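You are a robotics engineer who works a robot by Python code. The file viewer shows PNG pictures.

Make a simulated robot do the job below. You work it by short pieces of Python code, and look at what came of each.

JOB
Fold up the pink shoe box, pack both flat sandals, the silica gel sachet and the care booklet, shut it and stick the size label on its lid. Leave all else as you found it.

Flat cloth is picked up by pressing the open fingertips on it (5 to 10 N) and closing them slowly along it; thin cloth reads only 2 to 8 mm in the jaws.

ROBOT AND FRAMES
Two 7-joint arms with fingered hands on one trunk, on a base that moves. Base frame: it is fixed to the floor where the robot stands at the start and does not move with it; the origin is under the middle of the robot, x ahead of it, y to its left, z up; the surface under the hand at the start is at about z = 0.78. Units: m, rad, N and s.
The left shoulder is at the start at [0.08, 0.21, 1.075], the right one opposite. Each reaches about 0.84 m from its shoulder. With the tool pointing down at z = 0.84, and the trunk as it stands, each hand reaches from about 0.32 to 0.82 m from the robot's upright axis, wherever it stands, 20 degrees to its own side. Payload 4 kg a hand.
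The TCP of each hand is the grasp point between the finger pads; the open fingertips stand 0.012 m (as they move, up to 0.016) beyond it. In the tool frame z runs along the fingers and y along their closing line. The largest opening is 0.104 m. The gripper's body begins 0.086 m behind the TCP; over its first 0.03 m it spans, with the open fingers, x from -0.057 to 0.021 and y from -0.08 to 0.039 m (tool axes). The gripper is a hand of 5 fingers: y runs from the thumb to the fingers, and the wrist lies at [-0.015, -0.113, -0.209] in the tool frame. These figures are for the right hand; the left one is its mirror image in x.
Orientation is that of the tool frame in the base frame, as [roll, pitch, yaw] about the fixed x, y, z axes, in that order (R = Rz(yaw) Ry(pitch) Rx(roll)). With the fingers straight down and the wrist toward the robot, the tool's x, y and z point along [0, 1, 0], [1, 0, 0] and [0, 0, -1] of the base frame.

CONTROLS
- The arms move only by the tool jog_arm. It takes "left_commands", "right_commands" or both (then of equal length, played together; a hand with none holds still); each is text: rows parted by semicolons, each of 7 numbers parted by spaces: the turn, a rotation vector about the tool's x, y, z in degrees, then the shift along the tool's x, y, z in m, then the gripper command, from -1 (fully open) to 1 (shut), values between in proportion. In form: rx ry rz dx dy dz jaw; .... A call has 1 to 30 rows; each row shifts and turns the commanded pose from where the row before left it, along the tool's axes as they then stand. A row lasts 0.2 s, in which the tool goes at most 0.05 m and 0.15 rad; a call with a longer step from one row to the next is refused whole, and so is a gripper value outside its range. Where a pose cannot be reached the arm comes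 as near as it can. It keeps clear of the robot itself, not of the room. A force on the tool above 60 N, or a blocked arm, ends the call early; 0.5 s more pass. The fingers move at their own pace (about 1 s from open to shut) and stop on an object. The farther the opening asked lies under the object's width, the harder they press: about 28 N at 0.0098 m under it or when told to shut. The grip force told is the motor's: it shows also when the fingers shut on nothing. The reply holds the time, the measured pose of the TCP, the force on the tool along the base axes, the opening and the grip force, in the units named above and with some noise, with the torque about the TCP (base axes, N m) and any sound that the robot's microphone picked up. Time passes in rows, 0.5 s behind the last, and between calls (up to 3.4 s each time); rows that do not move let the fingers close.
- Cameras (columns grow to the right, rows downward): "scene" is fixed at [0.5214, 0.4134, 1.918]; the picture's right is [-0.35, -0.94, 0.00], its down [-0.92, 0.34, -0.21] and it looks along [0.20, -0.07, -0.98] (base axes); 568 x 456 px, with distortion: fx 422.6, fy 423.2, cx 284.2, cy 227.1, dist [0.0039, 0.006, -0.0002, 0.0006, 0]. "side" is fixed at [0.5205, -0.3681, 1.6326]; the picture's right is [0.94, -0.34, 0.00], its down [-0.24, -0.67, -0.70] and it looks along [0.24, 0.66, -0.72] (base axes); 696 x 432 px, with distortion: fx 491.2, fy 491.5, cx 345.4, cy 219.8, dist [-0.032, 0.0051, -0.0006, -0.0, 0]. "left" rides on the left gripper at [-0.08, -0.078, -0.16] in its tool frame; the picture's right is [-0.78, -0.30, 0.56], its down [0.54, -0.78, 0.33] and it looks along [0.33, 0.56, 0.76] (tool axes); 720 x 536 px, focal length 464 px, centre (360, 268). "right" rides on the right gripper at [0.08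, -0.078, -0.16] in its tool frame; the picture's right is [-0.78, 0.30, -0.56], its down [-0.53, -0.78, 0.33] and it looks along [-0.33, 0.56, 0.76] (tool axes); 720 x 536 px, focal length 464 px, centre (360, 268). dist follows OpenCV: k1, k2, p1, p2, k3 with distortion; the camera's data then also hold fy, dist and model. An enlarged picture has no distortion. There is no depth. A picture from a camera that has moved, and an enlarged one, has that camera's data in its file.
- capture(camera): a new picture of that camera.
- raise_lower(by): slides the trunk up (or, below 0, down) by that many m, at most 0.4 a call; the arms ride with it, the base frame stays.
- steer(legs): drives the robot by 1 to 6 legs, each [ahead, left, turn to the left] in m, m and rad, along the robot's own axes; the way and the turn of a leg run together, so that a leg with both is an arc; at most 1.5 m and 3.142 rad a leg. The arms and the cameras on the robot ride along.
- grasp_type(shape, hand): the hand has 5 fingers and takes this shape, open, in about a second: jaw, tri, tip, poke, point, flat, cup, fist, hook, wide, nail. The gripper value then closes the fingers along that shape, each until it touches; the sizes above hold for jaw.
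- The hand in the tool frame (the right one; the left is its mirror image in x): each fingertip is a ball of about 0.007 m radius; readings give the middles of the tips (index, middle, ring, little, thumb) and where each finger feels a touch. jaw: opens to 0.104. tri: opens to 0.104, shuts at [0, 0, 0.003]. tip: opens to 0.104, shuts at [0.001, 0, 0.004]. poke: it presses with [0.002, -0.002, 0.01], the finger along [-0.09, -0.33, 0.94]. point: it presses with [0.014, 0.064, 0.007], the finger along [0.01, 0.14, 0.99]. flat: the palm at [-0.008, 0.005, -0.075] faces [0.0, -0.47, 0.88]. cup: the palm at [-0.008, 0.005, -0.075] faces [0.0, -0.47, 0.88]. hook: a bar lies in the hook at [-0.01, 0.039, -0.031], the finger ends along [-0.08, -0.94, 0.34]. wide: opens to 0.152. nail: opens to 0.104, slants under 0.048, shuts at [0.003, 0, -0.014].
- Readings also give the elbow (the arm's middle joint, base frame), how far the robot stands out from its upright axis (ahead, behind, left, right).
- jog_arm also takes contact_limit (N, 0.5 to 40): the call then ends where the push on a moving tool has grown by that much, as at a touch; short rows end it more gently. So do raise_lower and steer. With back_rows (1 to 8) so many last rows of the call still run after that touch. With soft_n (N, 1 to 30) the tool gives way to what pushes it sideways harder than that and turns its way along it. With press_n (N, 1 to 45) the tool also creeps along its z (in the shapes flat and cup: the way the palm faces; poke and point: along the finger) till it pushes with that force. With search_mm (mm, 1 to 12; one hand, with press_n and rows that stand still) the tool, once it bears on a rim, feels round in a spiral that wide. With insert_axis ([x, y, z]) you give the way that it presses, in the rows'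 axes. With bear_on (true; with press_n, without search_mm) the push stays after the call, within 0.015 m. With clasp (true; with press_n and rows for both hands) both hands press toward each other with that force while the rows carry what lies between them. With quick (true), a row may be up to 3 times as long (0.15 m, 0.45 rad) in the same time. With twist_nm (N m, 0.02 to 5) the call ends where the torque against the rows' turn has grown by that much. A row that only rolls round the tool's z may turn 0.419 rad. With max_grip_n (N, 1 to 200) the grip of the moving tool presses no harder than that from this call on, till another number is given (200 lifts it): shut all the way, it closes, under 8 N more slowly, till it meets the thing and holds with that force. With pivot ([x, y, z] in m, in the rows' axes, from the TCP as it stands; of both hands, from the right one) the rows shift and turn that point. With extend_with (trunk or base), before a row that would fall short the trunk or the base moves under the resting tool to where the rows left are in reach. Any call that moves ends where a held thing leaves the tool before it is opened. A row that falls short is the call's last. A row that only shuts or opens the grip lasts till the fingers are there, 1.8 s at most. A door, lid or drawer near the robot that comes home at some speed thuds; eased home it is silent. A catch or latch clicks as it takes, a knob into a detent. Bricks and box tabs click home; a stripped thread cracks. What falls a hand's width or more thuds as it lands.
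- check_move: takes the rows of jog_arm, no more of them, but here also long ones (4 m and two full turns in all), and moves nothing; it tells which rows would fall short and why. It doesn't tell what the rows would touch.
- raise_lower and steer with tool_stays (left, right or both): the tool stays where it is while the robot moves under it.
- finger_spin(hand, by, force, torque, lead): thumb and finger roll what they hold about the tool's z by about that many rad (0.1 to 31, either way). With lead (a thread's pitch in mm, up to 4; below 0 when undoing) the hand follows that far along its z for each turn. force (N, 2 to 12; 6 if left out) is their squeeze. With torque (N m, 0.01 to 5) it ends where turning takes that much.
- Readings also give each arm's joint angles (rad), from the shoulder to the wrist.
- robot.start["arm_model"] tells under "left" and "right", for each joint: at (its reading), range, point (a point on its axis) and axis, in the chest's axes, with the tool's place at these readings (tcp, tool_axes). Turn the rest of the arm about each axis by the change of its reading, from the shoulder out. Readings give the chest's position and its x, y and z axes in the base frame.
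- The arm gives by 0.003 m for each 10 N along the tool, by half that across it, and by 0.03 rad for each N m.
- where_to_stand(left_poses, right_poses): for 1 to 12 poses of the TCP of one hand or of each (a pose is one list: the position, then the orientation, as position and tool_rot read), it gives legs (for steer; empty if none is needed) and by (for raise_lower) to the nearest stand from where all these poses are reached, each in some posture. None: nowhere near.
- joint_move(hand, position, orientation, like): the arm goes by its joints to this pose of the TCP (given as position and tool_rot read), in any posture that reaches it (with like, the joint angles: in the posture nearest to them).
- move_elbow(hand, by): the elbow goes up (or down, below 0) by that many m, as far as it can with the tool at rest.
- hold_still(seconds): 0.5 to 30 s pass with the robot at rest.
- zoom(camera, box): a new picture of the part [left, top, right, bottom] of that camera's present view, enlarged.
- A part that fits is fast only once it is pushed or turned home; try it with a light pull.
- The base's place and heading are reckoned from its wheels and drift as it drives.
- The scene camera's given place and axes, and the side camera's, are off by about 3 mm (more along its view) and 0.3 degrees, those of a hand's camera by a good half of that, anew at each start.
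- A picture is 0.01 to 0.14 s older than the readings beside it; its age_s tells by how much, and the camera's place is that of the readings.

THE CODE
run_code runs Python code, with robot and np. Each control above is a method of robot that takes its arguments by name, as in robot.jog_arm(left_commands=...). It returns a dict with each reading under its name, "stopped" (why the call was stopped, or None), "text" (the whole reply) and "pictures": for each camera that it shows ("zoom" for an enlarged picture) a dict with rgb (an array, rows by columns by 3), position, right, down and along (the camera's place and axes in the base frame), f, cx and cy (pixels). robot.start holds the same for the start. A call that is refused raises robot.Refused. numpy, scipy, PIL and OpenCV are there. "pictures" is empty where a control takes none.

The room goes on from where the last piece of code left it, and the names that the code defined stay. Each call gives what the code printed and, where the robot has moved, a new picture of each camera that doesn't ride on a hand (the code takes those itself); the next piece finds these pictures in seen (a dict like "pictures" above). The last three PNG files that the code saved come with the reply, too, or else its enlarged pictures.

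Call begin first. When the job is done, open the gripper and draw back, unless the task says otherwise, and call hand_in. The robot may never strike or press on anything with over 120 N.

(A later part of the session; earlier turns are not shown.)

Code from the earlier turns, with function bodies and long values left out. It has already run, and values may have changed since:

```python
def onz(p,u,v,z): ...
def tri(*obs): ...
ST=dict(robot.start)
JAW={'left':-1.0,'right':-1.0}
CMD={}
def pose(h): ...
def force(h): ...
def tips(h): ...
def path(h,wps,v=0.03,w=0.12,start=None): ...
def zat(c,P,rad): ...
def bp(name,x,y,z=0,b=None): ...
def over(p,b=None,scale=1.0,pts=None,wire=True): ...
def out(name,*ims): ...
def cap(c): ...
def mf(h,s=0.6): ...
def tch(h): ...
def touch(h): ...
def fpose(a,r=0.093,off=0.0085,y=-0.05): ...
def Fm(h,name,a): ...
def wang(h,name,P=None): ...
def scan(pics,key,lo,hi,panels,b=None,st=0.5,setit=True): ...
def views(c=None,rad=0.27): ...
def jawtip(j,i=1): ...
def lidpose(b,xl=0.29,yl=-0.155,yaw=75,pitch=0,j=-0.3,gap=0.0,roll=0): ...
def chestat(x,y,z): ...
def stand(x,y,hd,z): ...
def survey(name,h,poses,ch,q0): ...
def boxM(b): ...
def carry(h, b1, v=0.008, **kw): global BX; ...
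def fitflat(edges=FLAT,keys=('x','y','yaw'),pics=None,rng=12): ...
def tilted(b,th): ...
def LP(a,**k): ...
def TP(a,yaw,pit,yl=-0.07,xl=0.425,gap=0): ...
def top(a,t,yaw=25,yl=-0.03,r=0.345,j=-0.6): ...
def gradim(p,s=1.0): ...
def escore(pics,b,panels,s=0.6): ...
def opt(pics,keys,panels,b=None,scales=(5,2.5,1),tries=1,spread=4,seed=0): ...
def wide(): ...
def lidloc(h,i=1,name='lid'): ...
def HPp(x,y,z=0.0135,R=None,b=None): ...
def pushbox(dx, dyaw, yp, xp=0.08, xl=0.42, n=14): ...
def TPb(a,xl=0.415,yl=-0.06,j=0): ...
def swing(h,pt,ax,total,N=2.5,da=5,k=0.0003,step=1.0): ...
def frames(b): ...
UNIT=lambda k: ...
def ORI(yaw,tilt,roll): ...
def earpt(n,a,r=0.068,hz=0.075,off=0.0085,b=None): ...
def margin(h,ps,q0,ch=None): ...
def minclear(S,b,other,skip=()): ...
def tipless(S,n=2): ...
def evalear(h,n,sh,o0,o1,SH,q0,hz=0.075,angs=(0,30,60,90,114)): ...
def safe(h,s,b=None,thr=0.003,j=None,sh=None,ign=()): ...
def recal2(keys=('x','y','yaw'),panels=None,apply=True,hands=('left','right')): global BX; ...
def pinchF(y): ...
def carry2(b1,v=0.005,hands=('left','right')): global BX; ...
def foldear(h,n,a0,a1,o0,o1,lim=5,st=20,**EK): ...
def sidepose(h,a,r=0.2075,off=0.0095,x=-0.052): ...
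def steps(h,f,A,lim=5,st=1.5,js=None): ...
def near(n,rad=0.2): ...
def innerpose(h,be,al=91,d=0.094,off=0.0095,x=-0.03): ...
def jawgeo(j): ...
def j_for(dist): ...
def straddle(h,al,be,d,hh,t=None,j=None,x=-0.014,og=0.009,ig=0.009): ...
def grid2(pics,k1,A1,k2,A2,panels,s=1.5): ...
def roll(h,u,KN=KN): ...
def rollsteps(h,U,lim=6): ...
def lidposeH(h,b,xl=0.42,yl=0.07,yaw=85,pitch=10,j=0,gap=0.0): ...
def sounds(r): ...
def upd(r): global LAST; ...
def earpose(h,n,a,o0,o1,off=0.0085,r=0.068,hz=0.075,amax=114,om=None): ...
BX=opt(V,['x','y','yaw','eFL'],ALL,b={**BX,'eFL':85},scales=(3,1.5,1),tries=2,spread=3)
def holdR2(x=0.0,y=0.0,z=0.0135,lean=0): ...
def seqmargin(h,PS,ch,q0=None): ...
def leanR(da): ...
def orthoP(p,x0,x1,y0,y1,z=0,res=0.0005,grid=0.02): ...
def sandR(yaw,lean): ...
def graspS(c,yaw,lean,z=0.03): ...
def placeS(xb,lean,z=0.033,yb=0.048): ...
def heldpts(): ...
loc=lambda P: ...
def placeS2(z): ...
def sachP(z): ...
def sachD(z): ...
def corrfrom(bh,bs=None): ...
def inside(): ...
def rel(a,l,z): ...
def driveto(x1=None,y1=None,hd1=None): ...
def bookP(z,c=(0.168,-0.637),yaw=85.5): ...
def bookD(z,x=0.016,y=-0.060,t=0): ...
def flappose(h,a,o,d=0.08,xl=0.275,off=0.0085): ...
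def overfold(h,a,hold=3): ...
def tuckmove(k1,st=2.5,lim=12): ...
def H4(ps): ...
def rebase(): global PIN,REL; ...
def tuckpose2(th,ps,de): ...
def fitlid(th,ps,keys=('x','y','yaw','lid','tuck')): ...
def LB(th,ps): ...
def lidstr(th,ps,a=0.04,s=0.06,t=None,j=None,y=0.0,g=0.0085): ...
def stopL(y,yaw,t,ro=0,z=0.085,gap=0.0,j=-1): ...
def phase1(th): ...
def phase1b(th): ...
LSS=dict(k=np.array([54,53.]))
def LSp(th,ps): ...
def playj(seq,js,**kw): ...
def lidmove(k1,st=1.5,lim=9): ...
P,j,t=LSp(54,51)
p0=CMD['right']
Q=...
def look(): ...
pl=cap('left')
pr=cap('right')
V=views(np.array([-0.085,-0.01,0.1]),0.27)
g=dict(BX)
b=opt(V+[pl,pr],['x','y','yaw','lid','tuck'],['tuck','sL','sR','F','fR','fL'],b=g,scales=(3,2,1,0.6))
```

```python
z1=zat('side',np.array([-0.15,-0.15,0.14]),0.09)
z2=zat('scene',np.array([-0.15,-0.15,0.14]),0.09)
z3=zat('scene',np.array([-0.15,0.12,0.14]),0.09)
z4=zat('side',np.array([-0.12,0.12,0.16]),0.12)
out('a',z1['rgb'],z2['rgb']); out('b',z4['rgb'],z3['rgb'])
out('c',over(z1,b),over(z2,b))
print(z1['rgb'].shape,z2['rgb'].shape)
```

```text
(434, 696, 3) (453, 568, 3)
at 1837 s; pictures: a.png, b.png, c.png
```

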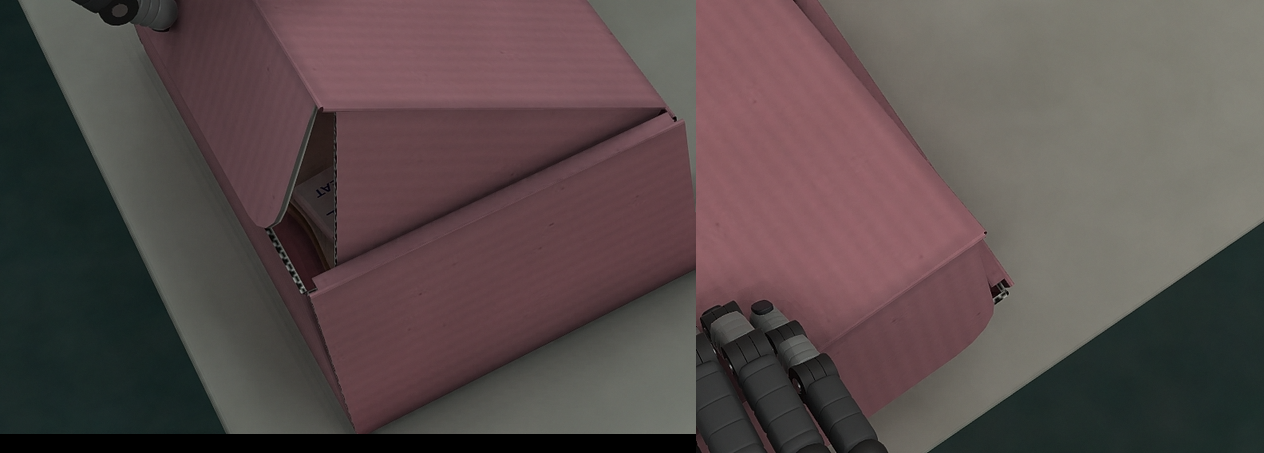

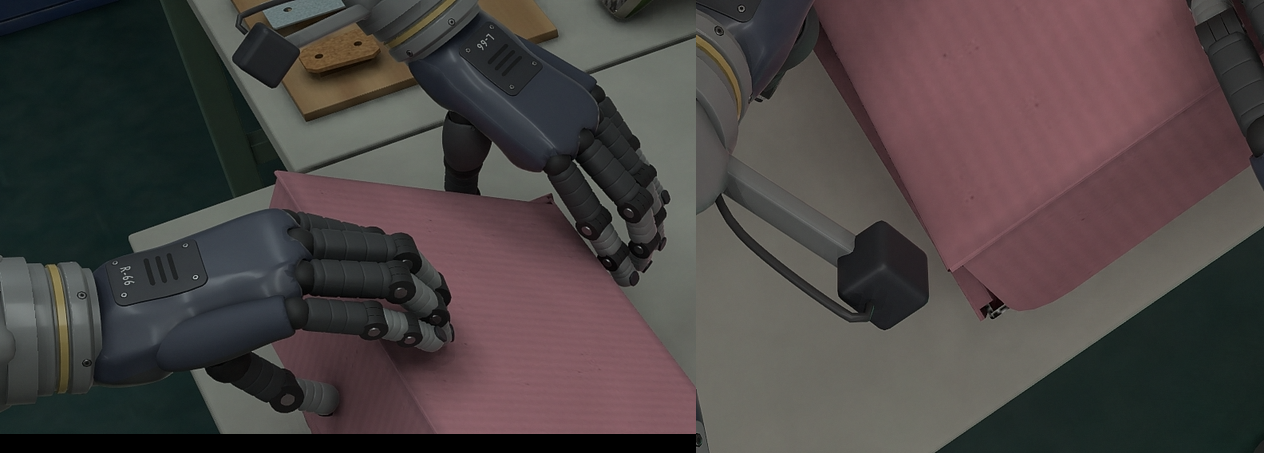

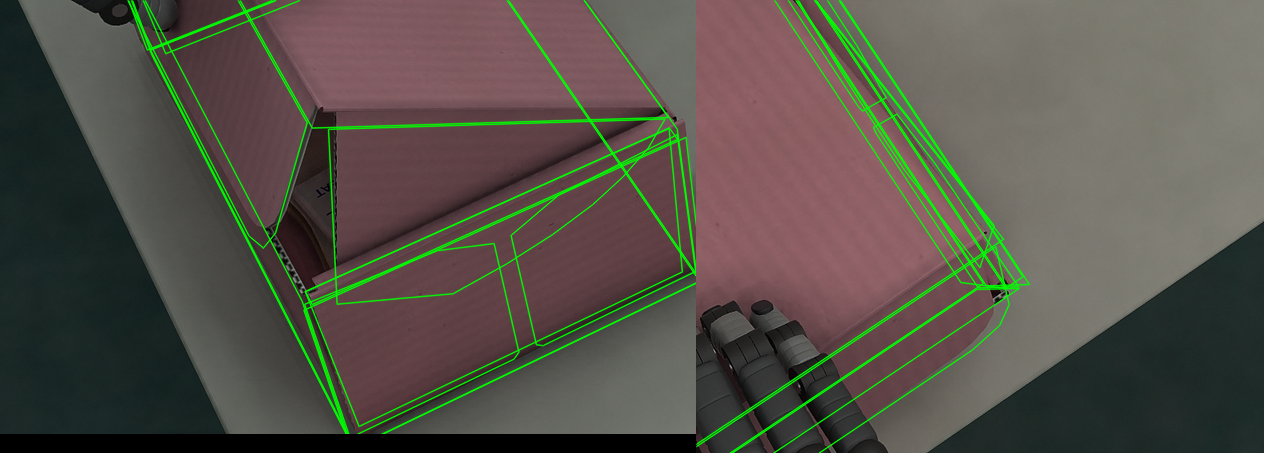

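```python
print('lidFR',tri((z1,321,107),(z2,289,234)))
print('boxFR',tri((z1,312,295),(z2,317,284)))
print('lidFL',tri((z4,276,171),(z3,253,271)))
print('boxFL',onz(z3,286,320,0.107))
print('boxBR',onz(z1,683,122,0.107),'hingeR',onz(z1,666,108,0.11),'hingeL',onz(z4,552,196,0.11))
print('botFR',onz(z1,358,432,0.0))
from scipy.optimize import least_squares
def mk(v):
    c=dict(BX); c.update(x=v[0],y=v[1],yaw=v[2],lid=v[3],B=v[4],tuck=95); return c
print(bp('lid',0.374,-0.135,0,mk([-0.089,-0.011,0,57,90])),bp('lid',0.199,-0.135,0,mk([-0.089,-0.011,0,57,90])))
print(tips('left'),tips('right'))
```

```text
lidFR (array([-0.1474, -0.1407,  0.2004]), [0.0006251375125457524, 0.0006251375125458107])
boxFR (array([-0.176 , -0.1529,  0.1085]), [0.0011822116107874509, 0.001182211610787471])
lidFL (array([-0.1505,  0.1306,  0.2003]), [0.0008715231235210629, 0.0008715231235210221])
boxFL [-0.1814  0.1423  0.107 ]
boxBR [ 0.0049 -0.1496  0.107 ] hingeR [ 0.0013 -0.1404  0.11  ] hingeL [-0.0001  0.1392  0.11  ]
botFR [-0.1744 -0.1507  0.    ]
[-0.146  -0.146   0.2062] [ 0.0008 -0.146   0.1109]
[[ 0.0091  0.0735  0.0916]
 [ 0.028   0.0762  0.0932]
 [ 0.0426  0.0838  0.0965]
 [ 0.054   0.0956  0.1165]
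 [-0.0491  0.1657  0.0955]] [[-0.1162 -0.0086  0.1965]
 [-0.1186 -0.025   0.1971]
 [-0.1218 -0.0403  0.2009]
 [-0.1278 -0.0555  0.2123]
 [-0.1827 -0.0083  0.1552]]
at 1837 s; pictures: none, as the robot has not moved
```

```python
BX.update(x=-0.089,y=-0.005,yaw=0.9,lid=58.8,tuck=93,B=90)
print(LSS, JAW)
for k in [(58,93),(57,75),(56,65),(57,107),(62,107),(66,107),(69,97),(75,95),(90,90)]:
    r=lidstr(k[0],k[1],a=0.034,s=0.062 if k[0]<68 else 0.04,y=0.045,g=0.008)
    print(k,np.round(r[0][0],4),round(r[1],3),round(r[2],1))
print(LSp(58,93))
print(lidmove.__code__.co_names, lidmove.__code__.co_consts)
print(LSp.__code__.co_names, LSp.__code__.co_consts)
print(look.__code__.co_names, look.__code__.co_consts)
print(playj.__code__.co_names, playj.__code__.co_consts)
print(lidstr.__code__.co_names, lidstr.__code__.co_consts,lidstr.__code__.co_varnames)
print(mf('left'),mf('right'))
```

```text
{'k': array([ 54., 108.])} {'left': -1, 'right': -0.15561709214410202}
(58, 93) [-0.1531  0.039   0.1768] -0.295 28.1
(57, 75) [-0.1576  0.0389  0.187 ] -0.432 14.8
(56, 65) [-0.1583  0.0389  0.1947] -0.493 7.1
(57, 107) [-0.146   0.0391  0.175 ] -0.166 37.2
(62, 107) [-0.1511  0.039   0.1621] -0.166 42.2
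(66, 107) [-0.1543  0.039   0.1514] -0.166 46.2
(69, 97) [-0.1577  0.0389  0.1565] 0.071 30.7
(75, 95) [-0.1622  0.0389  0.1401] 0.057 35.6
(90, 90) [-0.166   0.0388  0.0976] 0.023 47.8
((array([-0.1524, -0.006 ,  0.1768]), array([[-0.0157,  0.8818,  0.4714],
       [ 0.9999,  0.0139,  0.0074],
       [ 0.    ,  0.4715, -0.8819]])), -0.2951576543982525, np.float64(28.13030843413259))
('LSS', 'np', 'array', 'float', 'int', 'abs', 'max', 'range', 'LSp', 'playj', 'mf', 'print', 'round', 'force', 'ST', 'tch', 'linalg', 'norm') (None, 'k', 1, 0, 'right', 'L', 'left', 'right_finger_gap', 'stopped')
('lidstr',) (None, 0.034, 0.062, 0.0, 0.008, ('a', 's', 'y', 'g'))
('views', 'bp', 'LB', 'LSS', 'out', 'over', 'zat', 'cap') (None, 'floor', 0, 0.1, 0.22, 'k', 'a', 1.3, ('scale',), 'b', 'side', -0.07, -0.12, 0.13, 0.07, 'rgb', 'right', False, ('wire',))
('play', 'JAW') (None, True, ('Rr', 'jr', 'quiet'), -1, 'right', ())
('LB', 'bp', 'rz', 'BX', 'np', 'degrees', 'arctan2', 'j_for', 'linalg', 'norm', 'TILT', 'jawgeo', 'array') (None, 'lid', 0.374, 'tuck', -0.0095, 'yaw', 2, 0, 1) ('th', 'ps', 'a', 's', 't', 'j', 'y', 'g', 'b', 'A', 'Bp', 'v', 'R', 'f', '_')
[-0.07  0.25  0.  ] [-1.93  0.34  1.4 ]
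at 1840 s; pictures: scene, side
```

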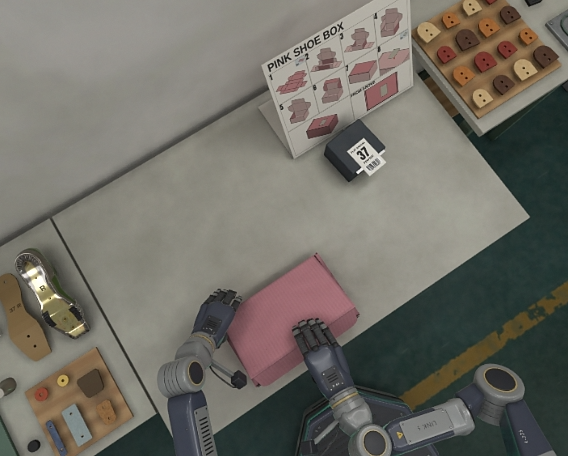

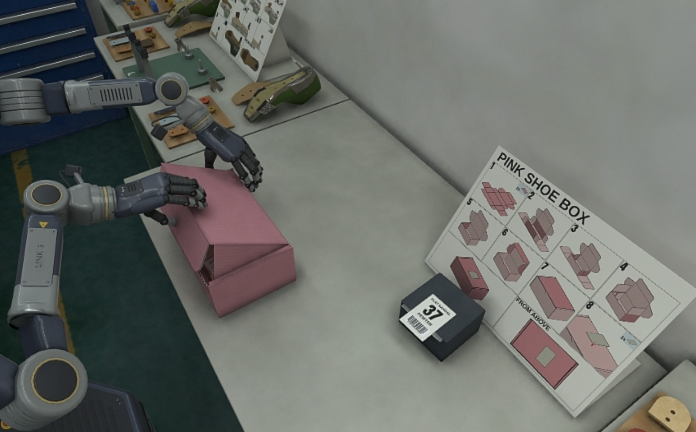

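```python
YL={'y':0.006}
def LSp(th,ps): return lidstr(th,ps,a=0.034,s=0.062,y=YL['y'],g=0.008)
YL['y']=-0.002
# present pose to model pose
(p,R),j,t=LSp(58,95)
print(pose('right')[0],p,j,t)
seq=path('right',[(p,R)],0.01,0.04)
js=list(np.linspace(JAW['right'],j,len(seq)))
playj(seq,js)
LSS['k']=np.array([58.,95.])
lidmove((56,72))
print(tch('right'),mf('right'))
look()
```

```text
[-0.1499 -0.0107  0.1817] [-0.1515 -0.008   0.1761] -0.2777922176207265 29.5405764852066
[56. 72.] [-0.14  0.22  0.4 ] L [0.4 0.4 0.4] 0.0755 None None None
None [0.3  0.53 0.08]
at 1850 s; pictures: scene, side, a.png, b.png
```

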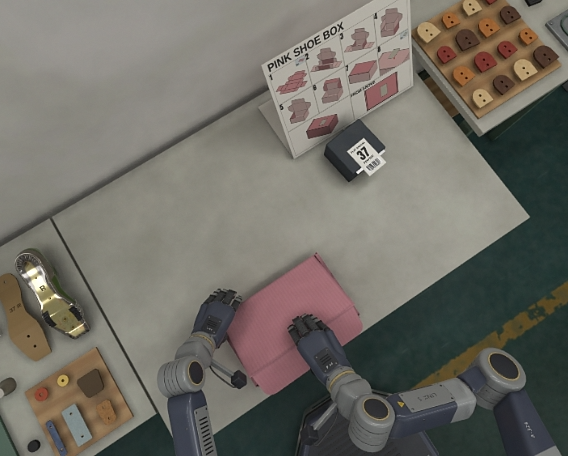

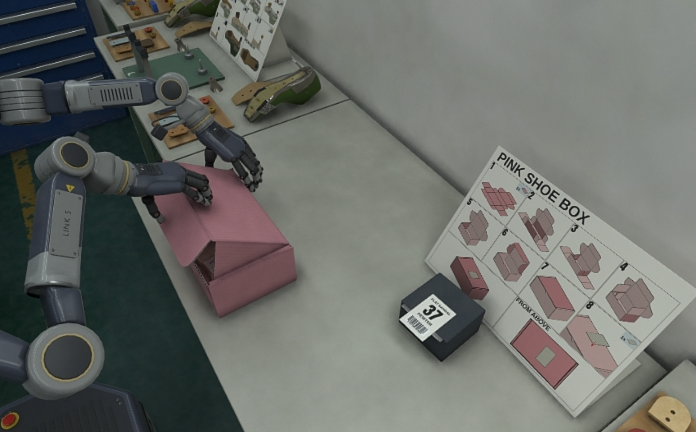

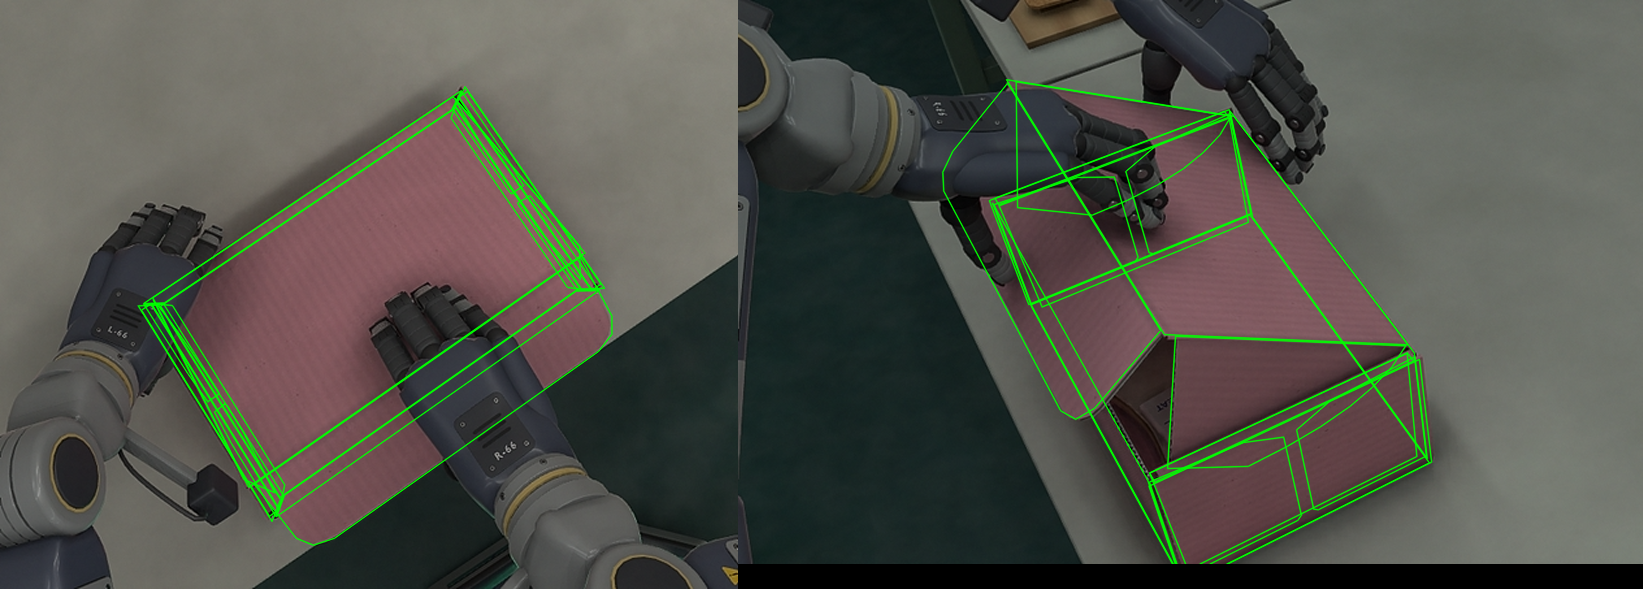

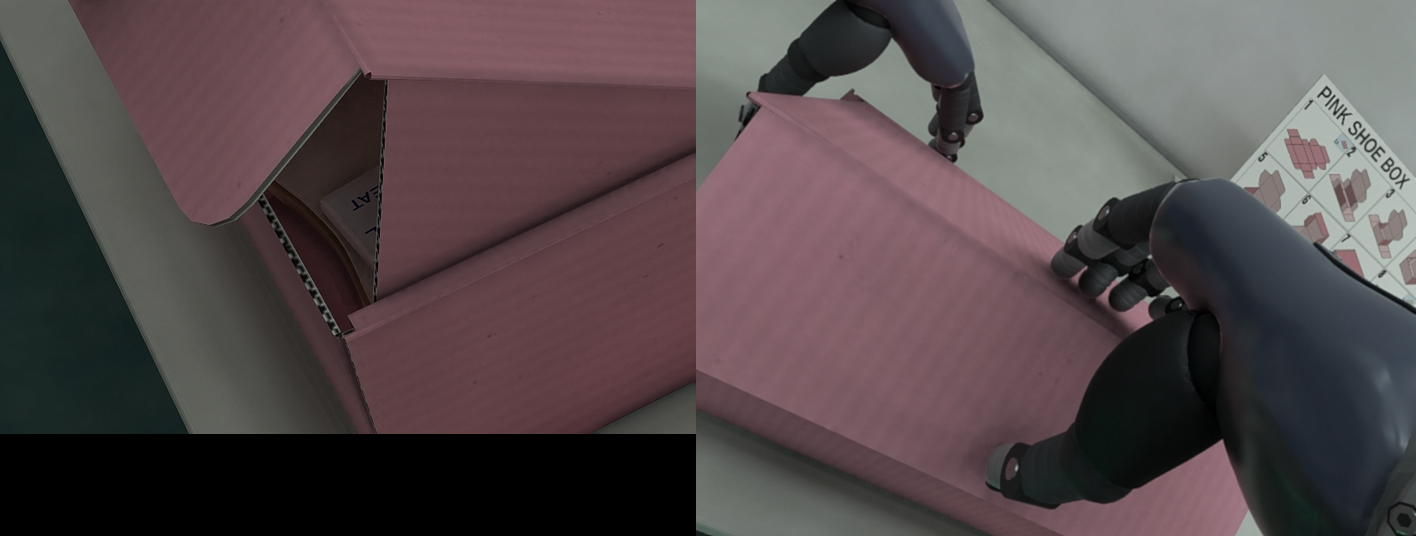

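```python
lidmove((55,66))
YL['y']=0.055
(p,R),j,t=LSp(55,66)
seq=path('right',[(p,R)],0.02,0.05)
playj(seq,[j]*len(seq))
print(force('right'),tch('right'))
lidmove((57,80)); lidmove((58,92)); lidmove((58,100))
look()
```

```text
[55. 66.] [0.24 0.34 0.01] L [ 0.3 -0.6  0.4] 0.0765 right_touch: [[0.006, 0.0423, 0.0087], -, -, -, -] None None
[-0.4624 -0.3259  0.8   ] right_touch: [[0.0065, 0.042, 0.009], [-0.0108, 0.0424, 0.0092], -, -, -]
[57. 80.] [-0.45 -0.16  0.57] L [ 0.1 -0.3 -0.2] 0.071 right_touch: [-, -, -, -, [-0.0002, -0.0419, 0.0084]] None None
[58. 92.] [-0.36  0.02  0.72] L [-0.   0.3 -0.5] 0.07 right_touch: [-, -, -, -, [0.0003, -0.0407, 0.0082]] None None
[ 58. 100.] [-1.39 -0.16  1.33] L [ 1.9 -0.2 -0.2] 0.065 right_touch: [-, -, -, -, [0.0001, -0.0385, 0.0087]] left_touch: [[-0.0137, 0.0499, -0.014], -, -, -, -] None
at 1866 s; pictures: scene, side, a.png, b.png
```

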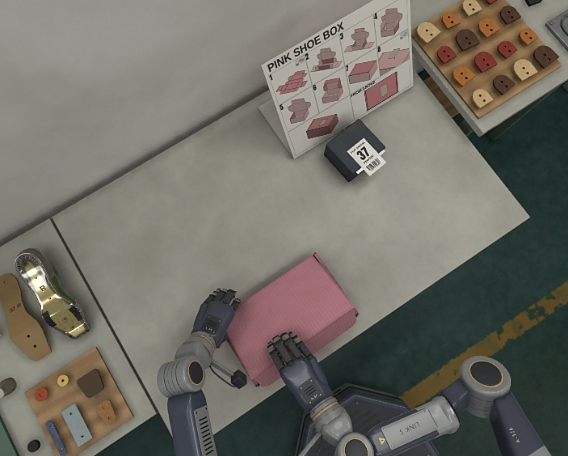

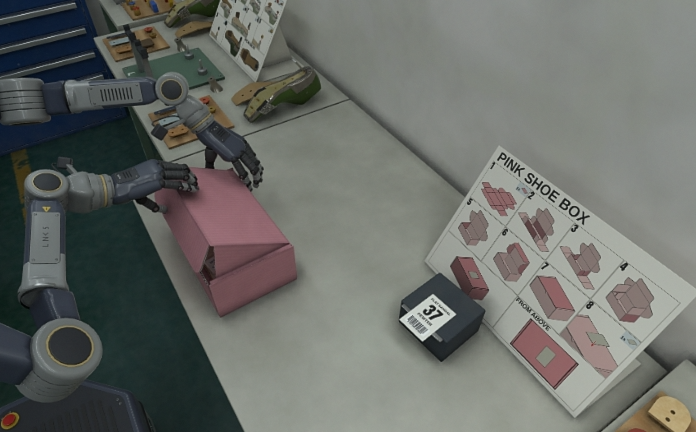

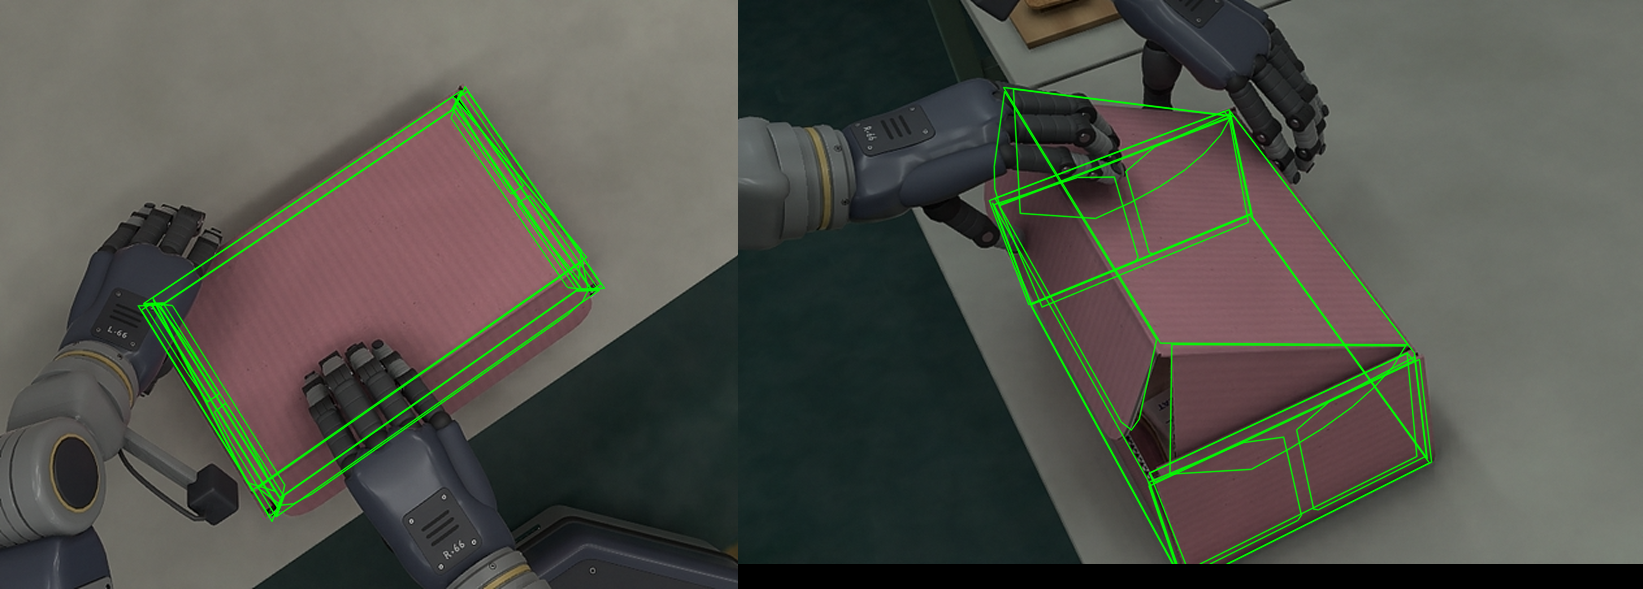

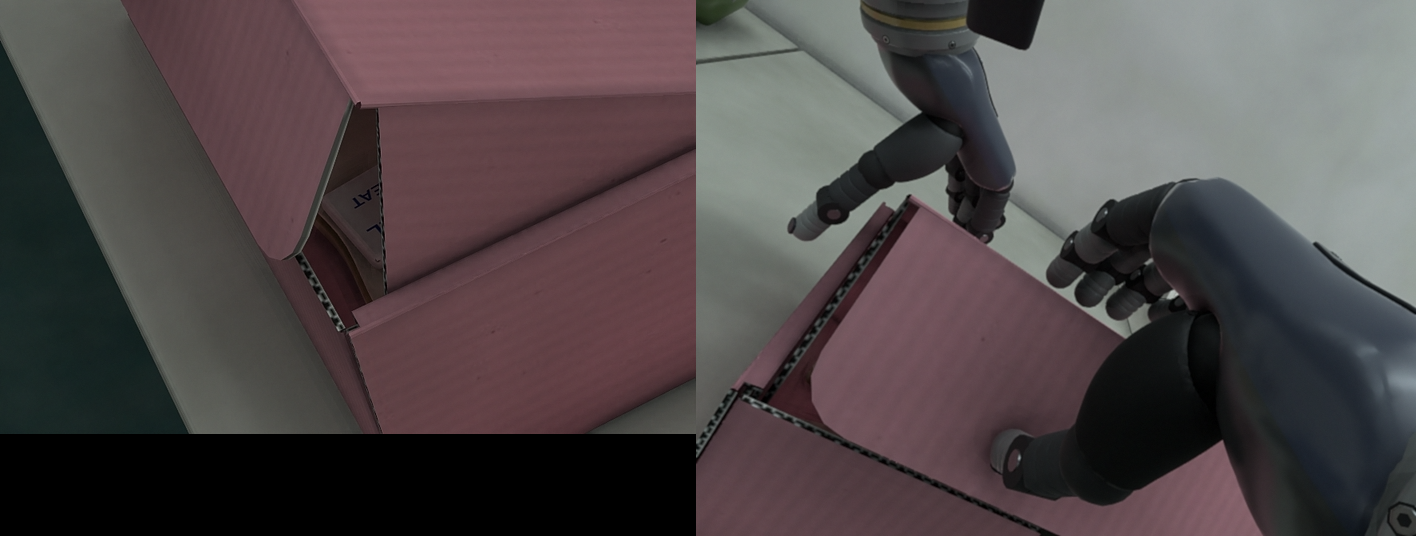

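```python
lidmove((59,104)); lidmove((60,108))
print(tips('right')[[0,4]],tips('left')[0])
look()
```

```text
[ 59. 104.] [-3.03  0.33  1.13] L [2.5 1.4 0.5] 0.065 right_touch: [-, -, -, -, [0.0001, -0.0364, 0.0085]] left_touch: [[-0.0117, 0.0443, -0.0143], -, -, -, -] None
[ 60. 108.] [-3.02 -0.38  1.3 ] L [ 2.9 -0.2  0.4] 0.0611 right_touch: [-, -, -, -, [-0.0002, -0.0357, 0.0072]] left_touch: [[-0.0117, 0.0446, -0.015], -, -, -, -] None
[[-0.1202  0.0562  0.1872]
 [-0.1788  0.0481  0.1393]] [0.0077 0.0761 0.0889]
at 1873 s; pictures: scene, side, a.png, b.png
```

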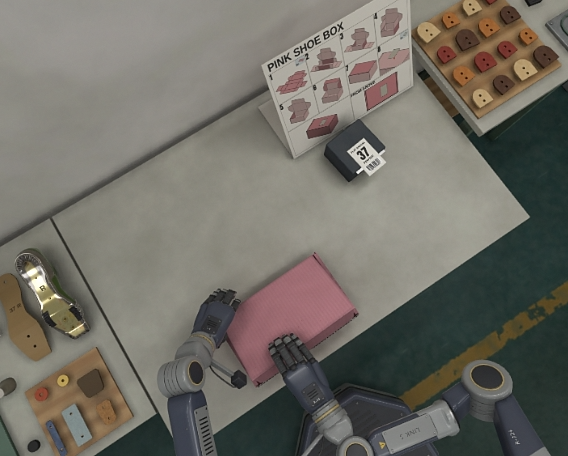

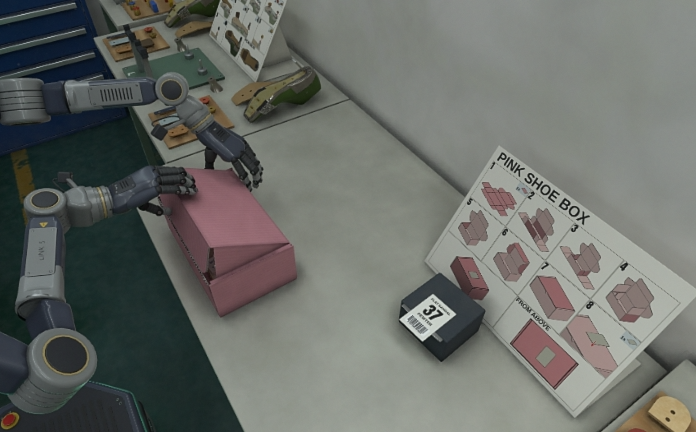

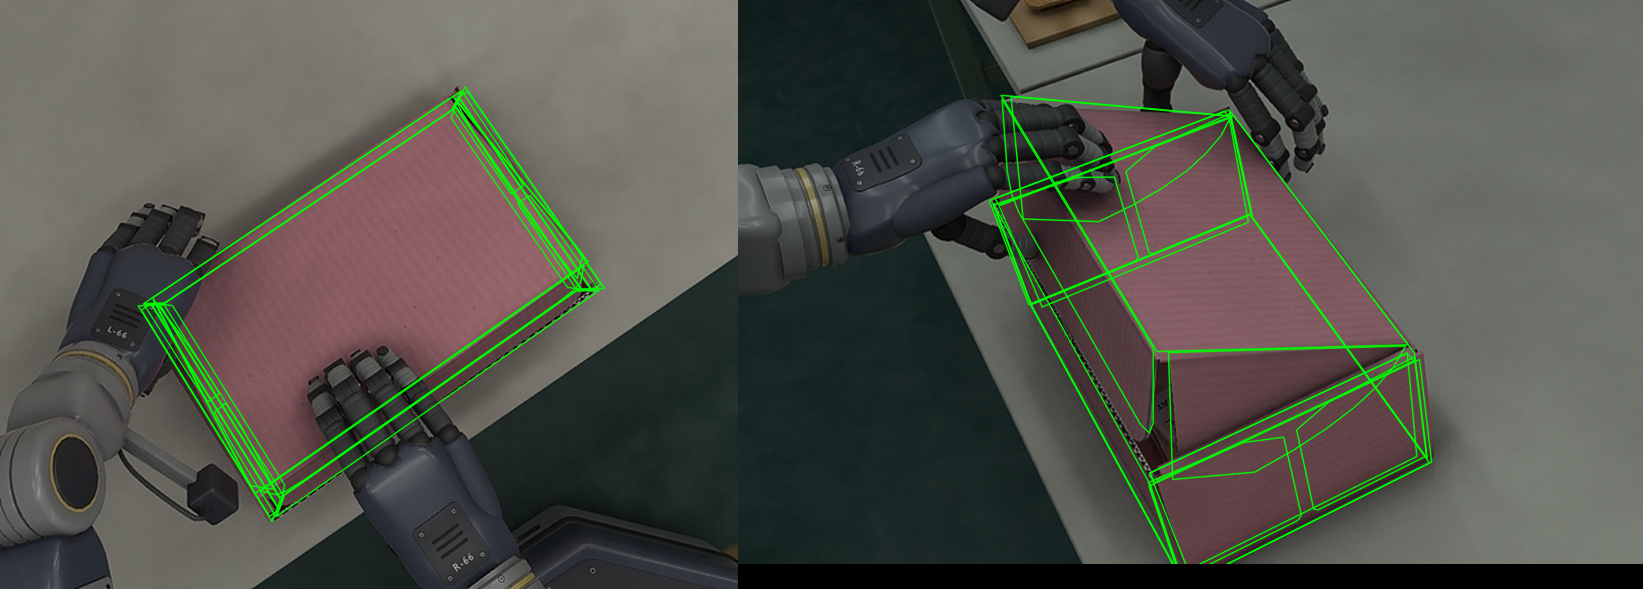

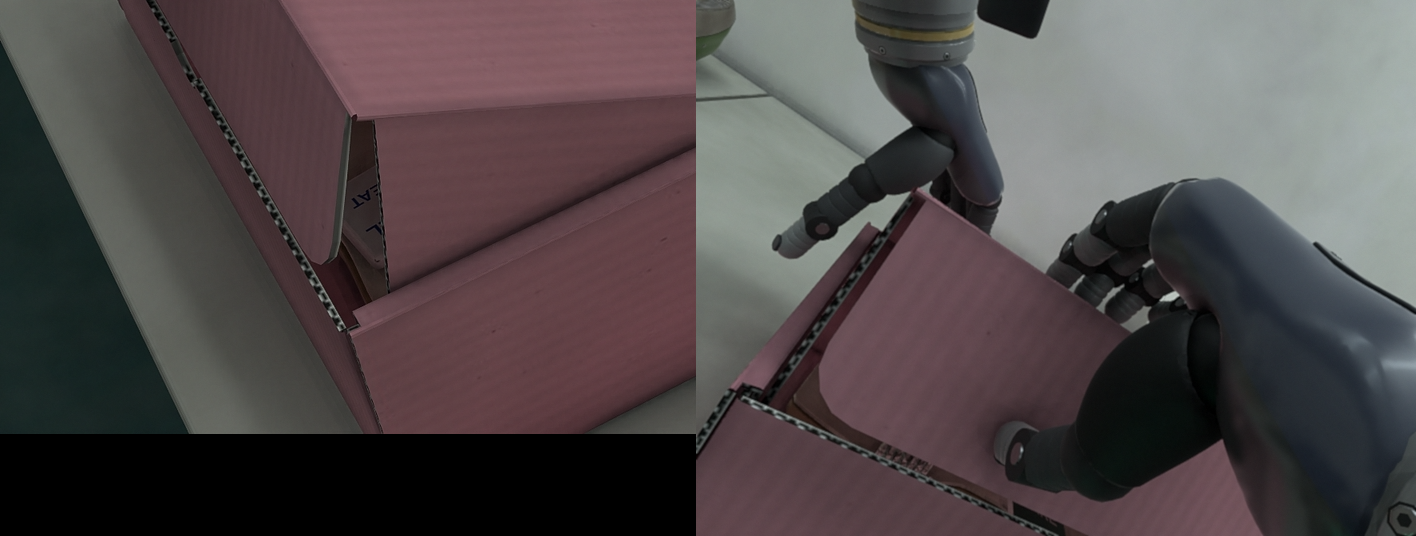

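```python
lidmove((61,111)); lidmove((64,110))
print(tips('right')[[0,4]],tips('left')[0])
look()
```

```text
[ 61. 111.] [-2.3   0.1   1.43] L [ 2.5 -0.2  0.1] 0.0582 right_touch: [-, -, -, -, [0.0002, -0.0338, 0.0087]] left_touch: [[-0.0124, 0.0449, -0.0154], -, -, -, -] None
[ 64. 110.] [-2.17  0.11  1.28] L [ 2.  -0.1 -0.2] 0.0578 right_touch: [-, -, -, -, [-0.0008, -0.0348, 0.0082]] left_touch: [[-0.0123, 0.0449, -0.0142], -, -, -, -] None
[[-0.123   0.0545  0.177 ]
 [-0.1757  0.0469  0.1259]] [0.0094 0.0742 0.0896]
at 1880 s; pictures: scene, side, a.png, b.png
```

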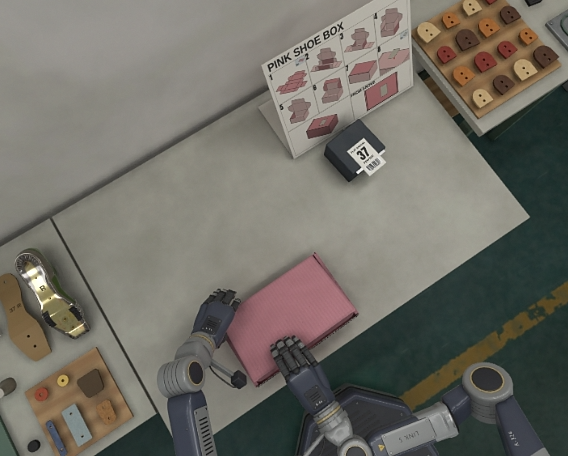

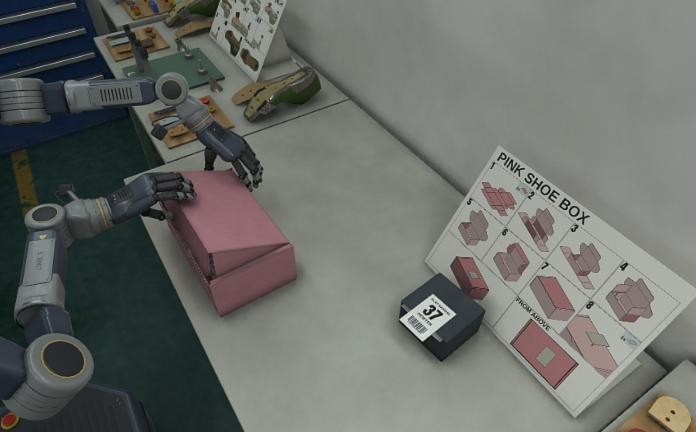

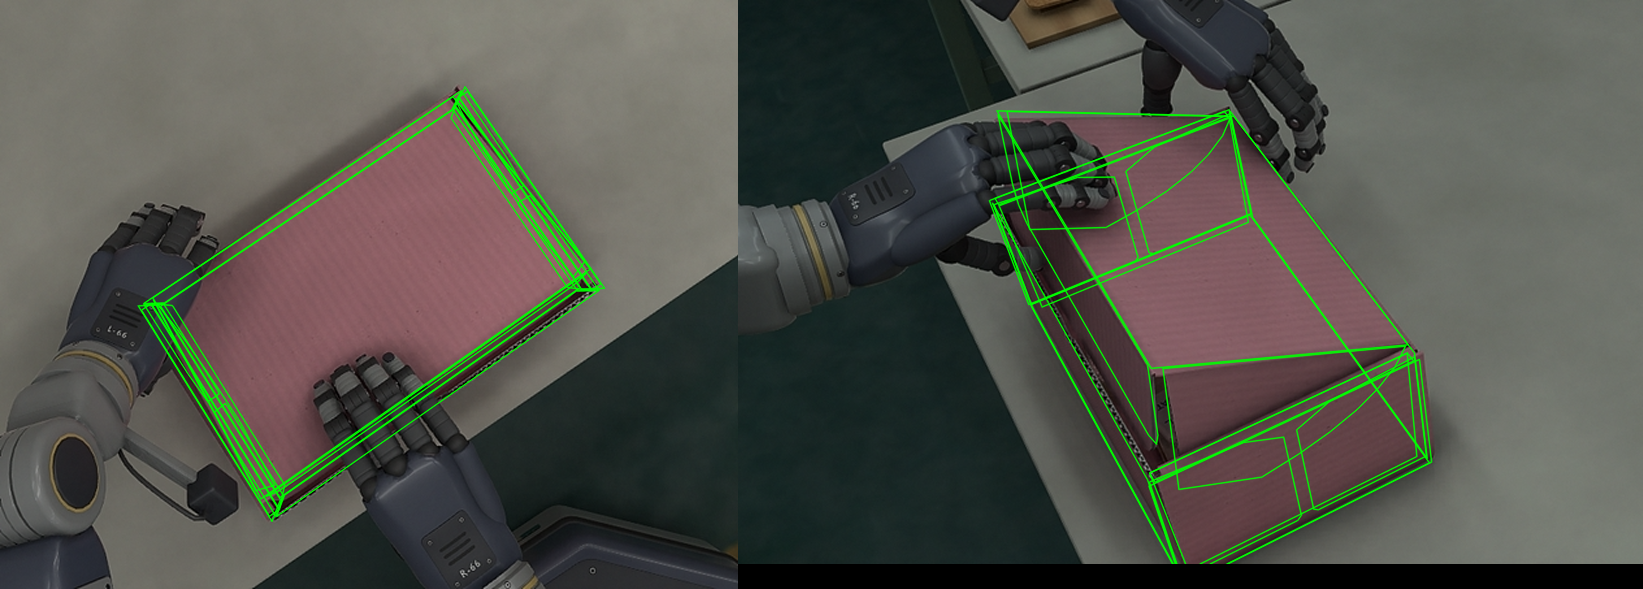

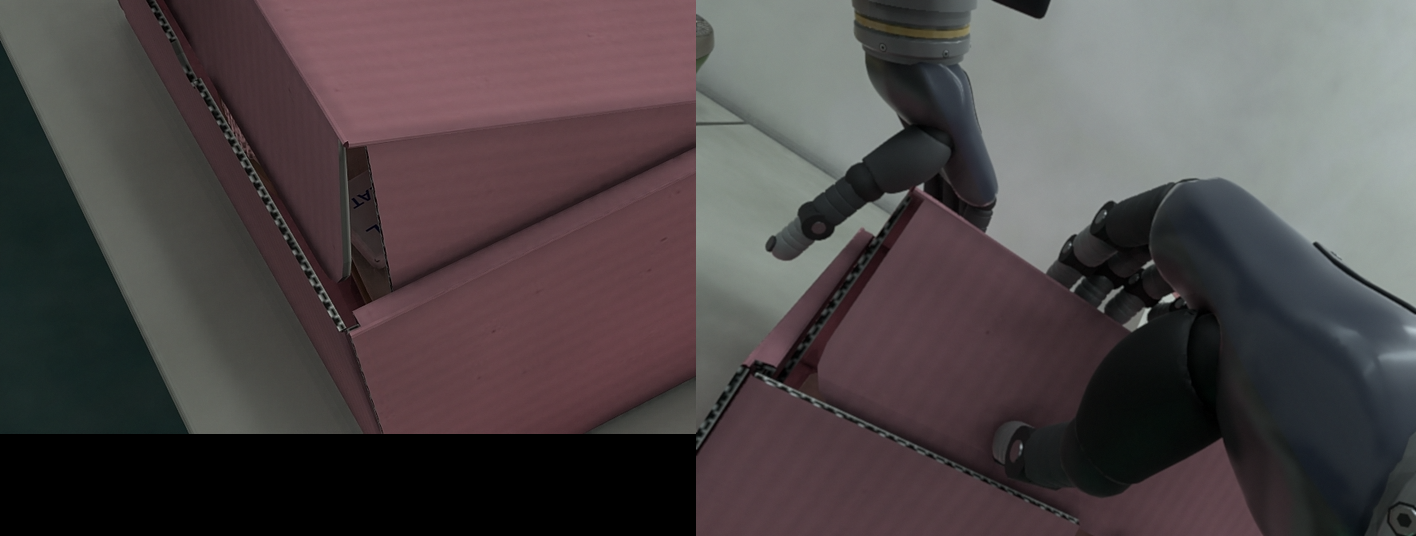

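```python
def lm2(k0,k1,n=None):
    k0=np.array(k0,float);k1=np.array(k1,float)
    n=n or int(max(abs(k1[:2]-k0[:2]))/1.0)+1
    seq=[];js=[]
    for i in range(1,n+1):
        k=k0+(k1-k0)*i/n
        P,j,t=lidstr(k[0],k[1],a=0.034,s=k[2],y=YL['y'],g=0.008)
        seq.append(P);js.append(j)
    playj(seq,js)
    LSS['k']=k1[:2]
    print(k1,force('right').round(1),'L',force('left').round(1),tch('right'),ST['stopped'],tips('right')[[0,4]].round(4))
lm2((64,110,0.062),(68,105,0.050))
lm2((68,105,0.050),(72,99,0.039))
look()
```

```text
[ 68.   105.     0.05] [-0.2 -0.5  2.1] L [1.6 0.3 0.1] right_touch: [[0.0058, 0.0286, 0.0067], [-0.011, 0.0273, 0.0067], -, -, -] None [[-0.1267  0.055   0.1692]
 [-0.1794  0.0481  0.1276]]
[72.    99.     0.039] [1.5 0.5 2. ] L [0.5 0.4 0. ] right_touch: [[0.0059, 0.0264, 0.0079], [-0.0113, 0.0287, 0.009], -, -, -] None [[-0.1314  0.0547  0.162 ]
 [-0.1838  0.0476  0.1276]]
at 1887 s; pictures: scene, side, a.png, b.png
```

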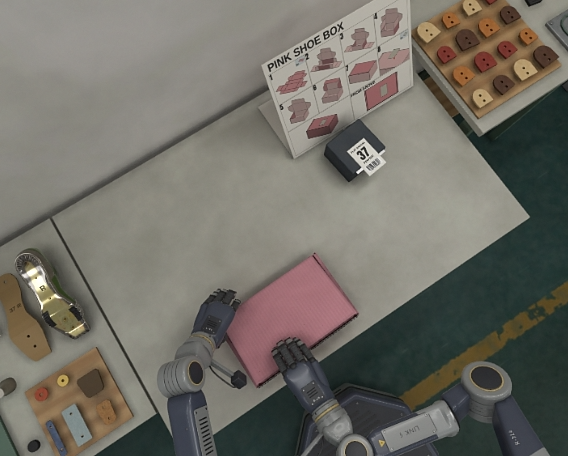

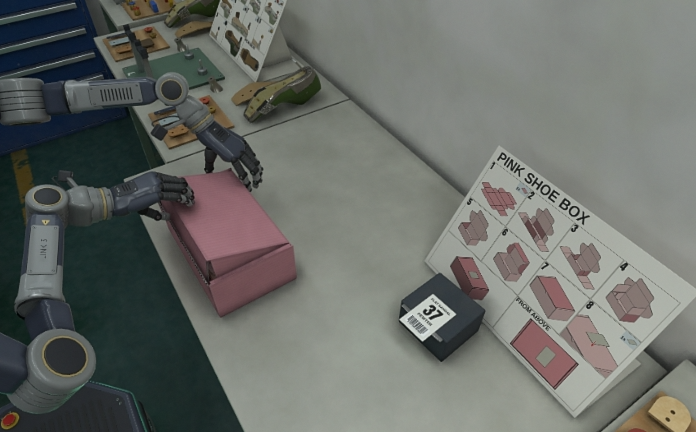

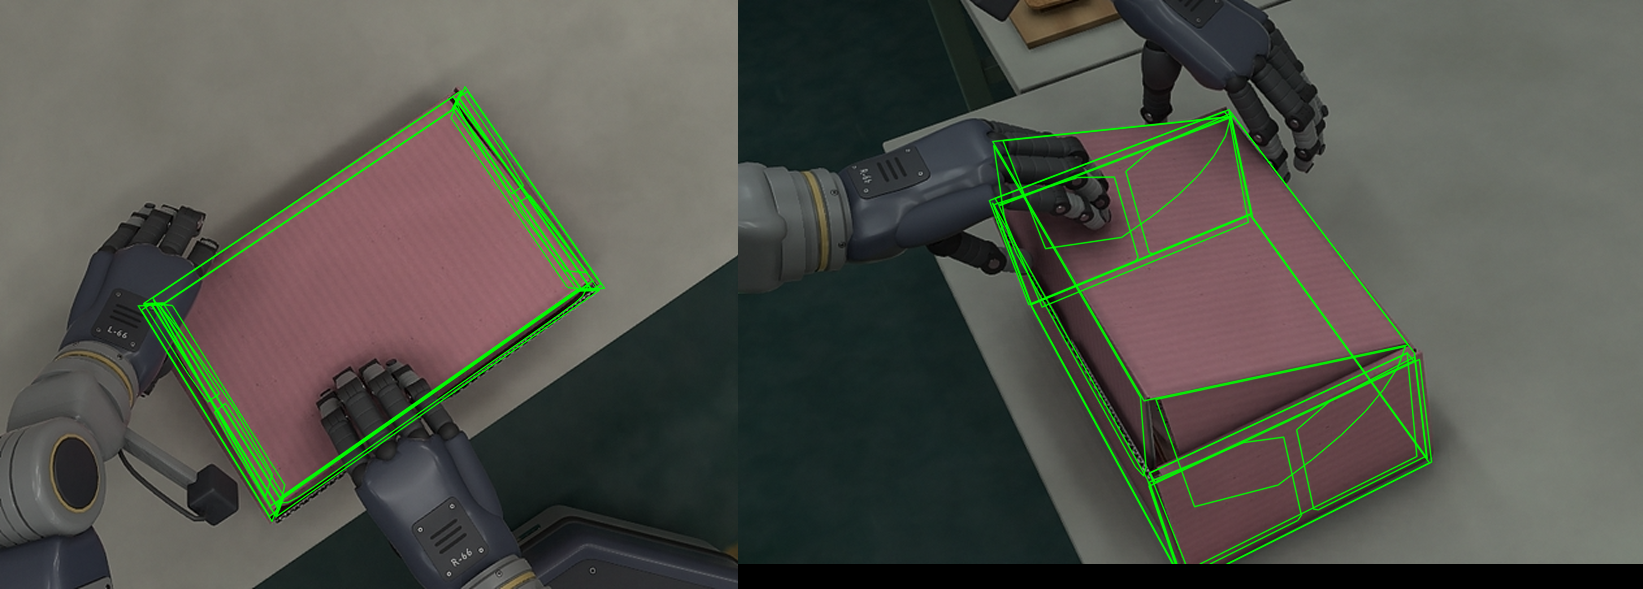

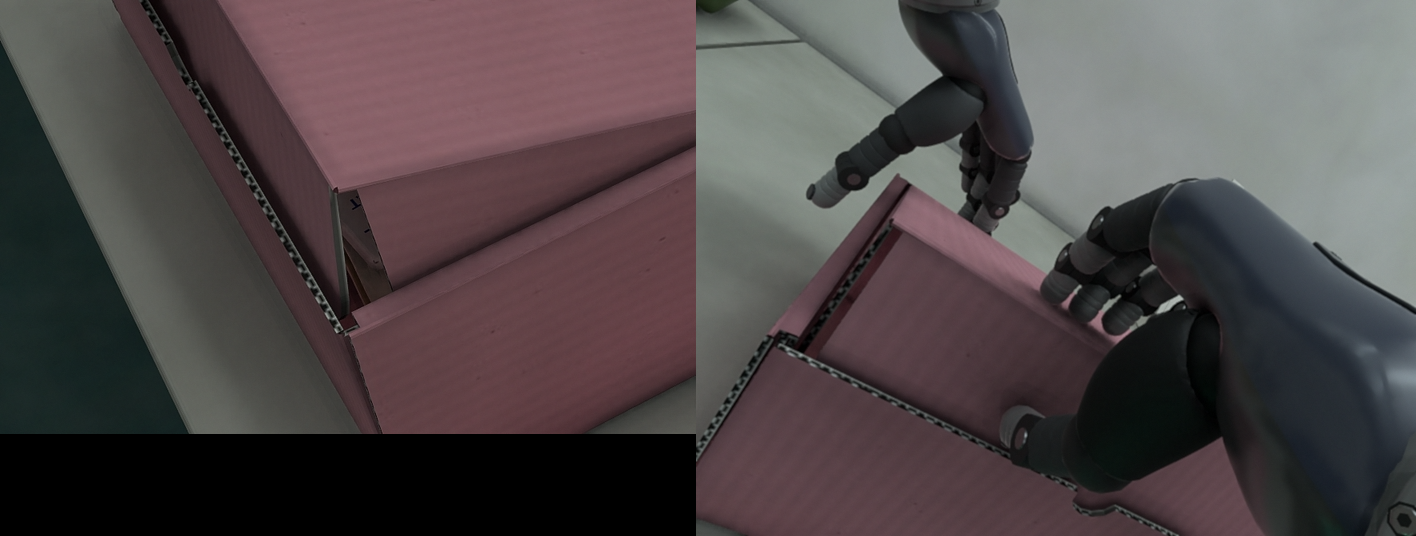

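```python
P0,j0,t0=lidstr(72,99,a=0.034,s=0.039,y=YL['y'],g=0.008)
print(j0,t0)
def lm3(k0,k1,n):
    k0=np.array(k0,float);k1=np.array(k1,float)
    seq=[];js=[]
    for i in range(1,n+1):
        k=k0+(k1-k0)*i/n
        P,j,t=lidstr(k[0],95,a=k[3],s=0.04,t=k[1],j=k[2],y=k[4],g=0.008)
        seq.append(P);js.append(j)
    playj(seq,js)
    LSS['k']=np.array([k1[0],93.]); LSS['m']=k1
    print(k1,force('right').round(1),'L',force('left').round(1),tch('right'),ST['stopped'],tips('right')[[0,4]].round(4))
lm3((72,t0,j0,0.034,YL['y']),(73,22,-0.9,0.034,YL['y']),18)
lm3(LSS['m'],(78,18,-0.9,0.034,YL['y']),8)
lm3(LSS['m'],(82,15,-0.9,0.034,YL['y']),6)
look()
```

```text
0.09944093833999523 34.13366156323324
[73.    22.    -0.9    0.034  0.055] [ 0.4 -0.4  1.8] L [-0.5  0.2 -0.5] right_touch: [[0.0061, 0.053, 0.0076], [-0.011, 0.0532, 0.0092], -, -, -] None [[-0.1316  0.0551  0.1595]
 [-0.2382  0.0474  0.1208]]
[78.    18.    -0.9    0.034  0.055] [1.  0.9 2.8] L [-0.3 -0.  -0.3] right_touch: [[0.0049, 0.052, 0.0085], [-0.0115, 0.0528, 0.0098], -, -, -] None [[-0.1385  0.0533  0.1462]
 [-0.2446  0.046   0.1154]]
[82.    15.    -0.9    0.034  0.055] [-0.2 -0.3  1.1] L [ 0.6 -0.   0.6] right_touch: [-, [-0.011, 0.0562, 0.0107], -, -, -] None [[-0.1377  0.0548  0.1384]
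 [-0.2476  0.0473  0.1112]]
at 1896 s; pictures: scene, side, a.png, b.png
```

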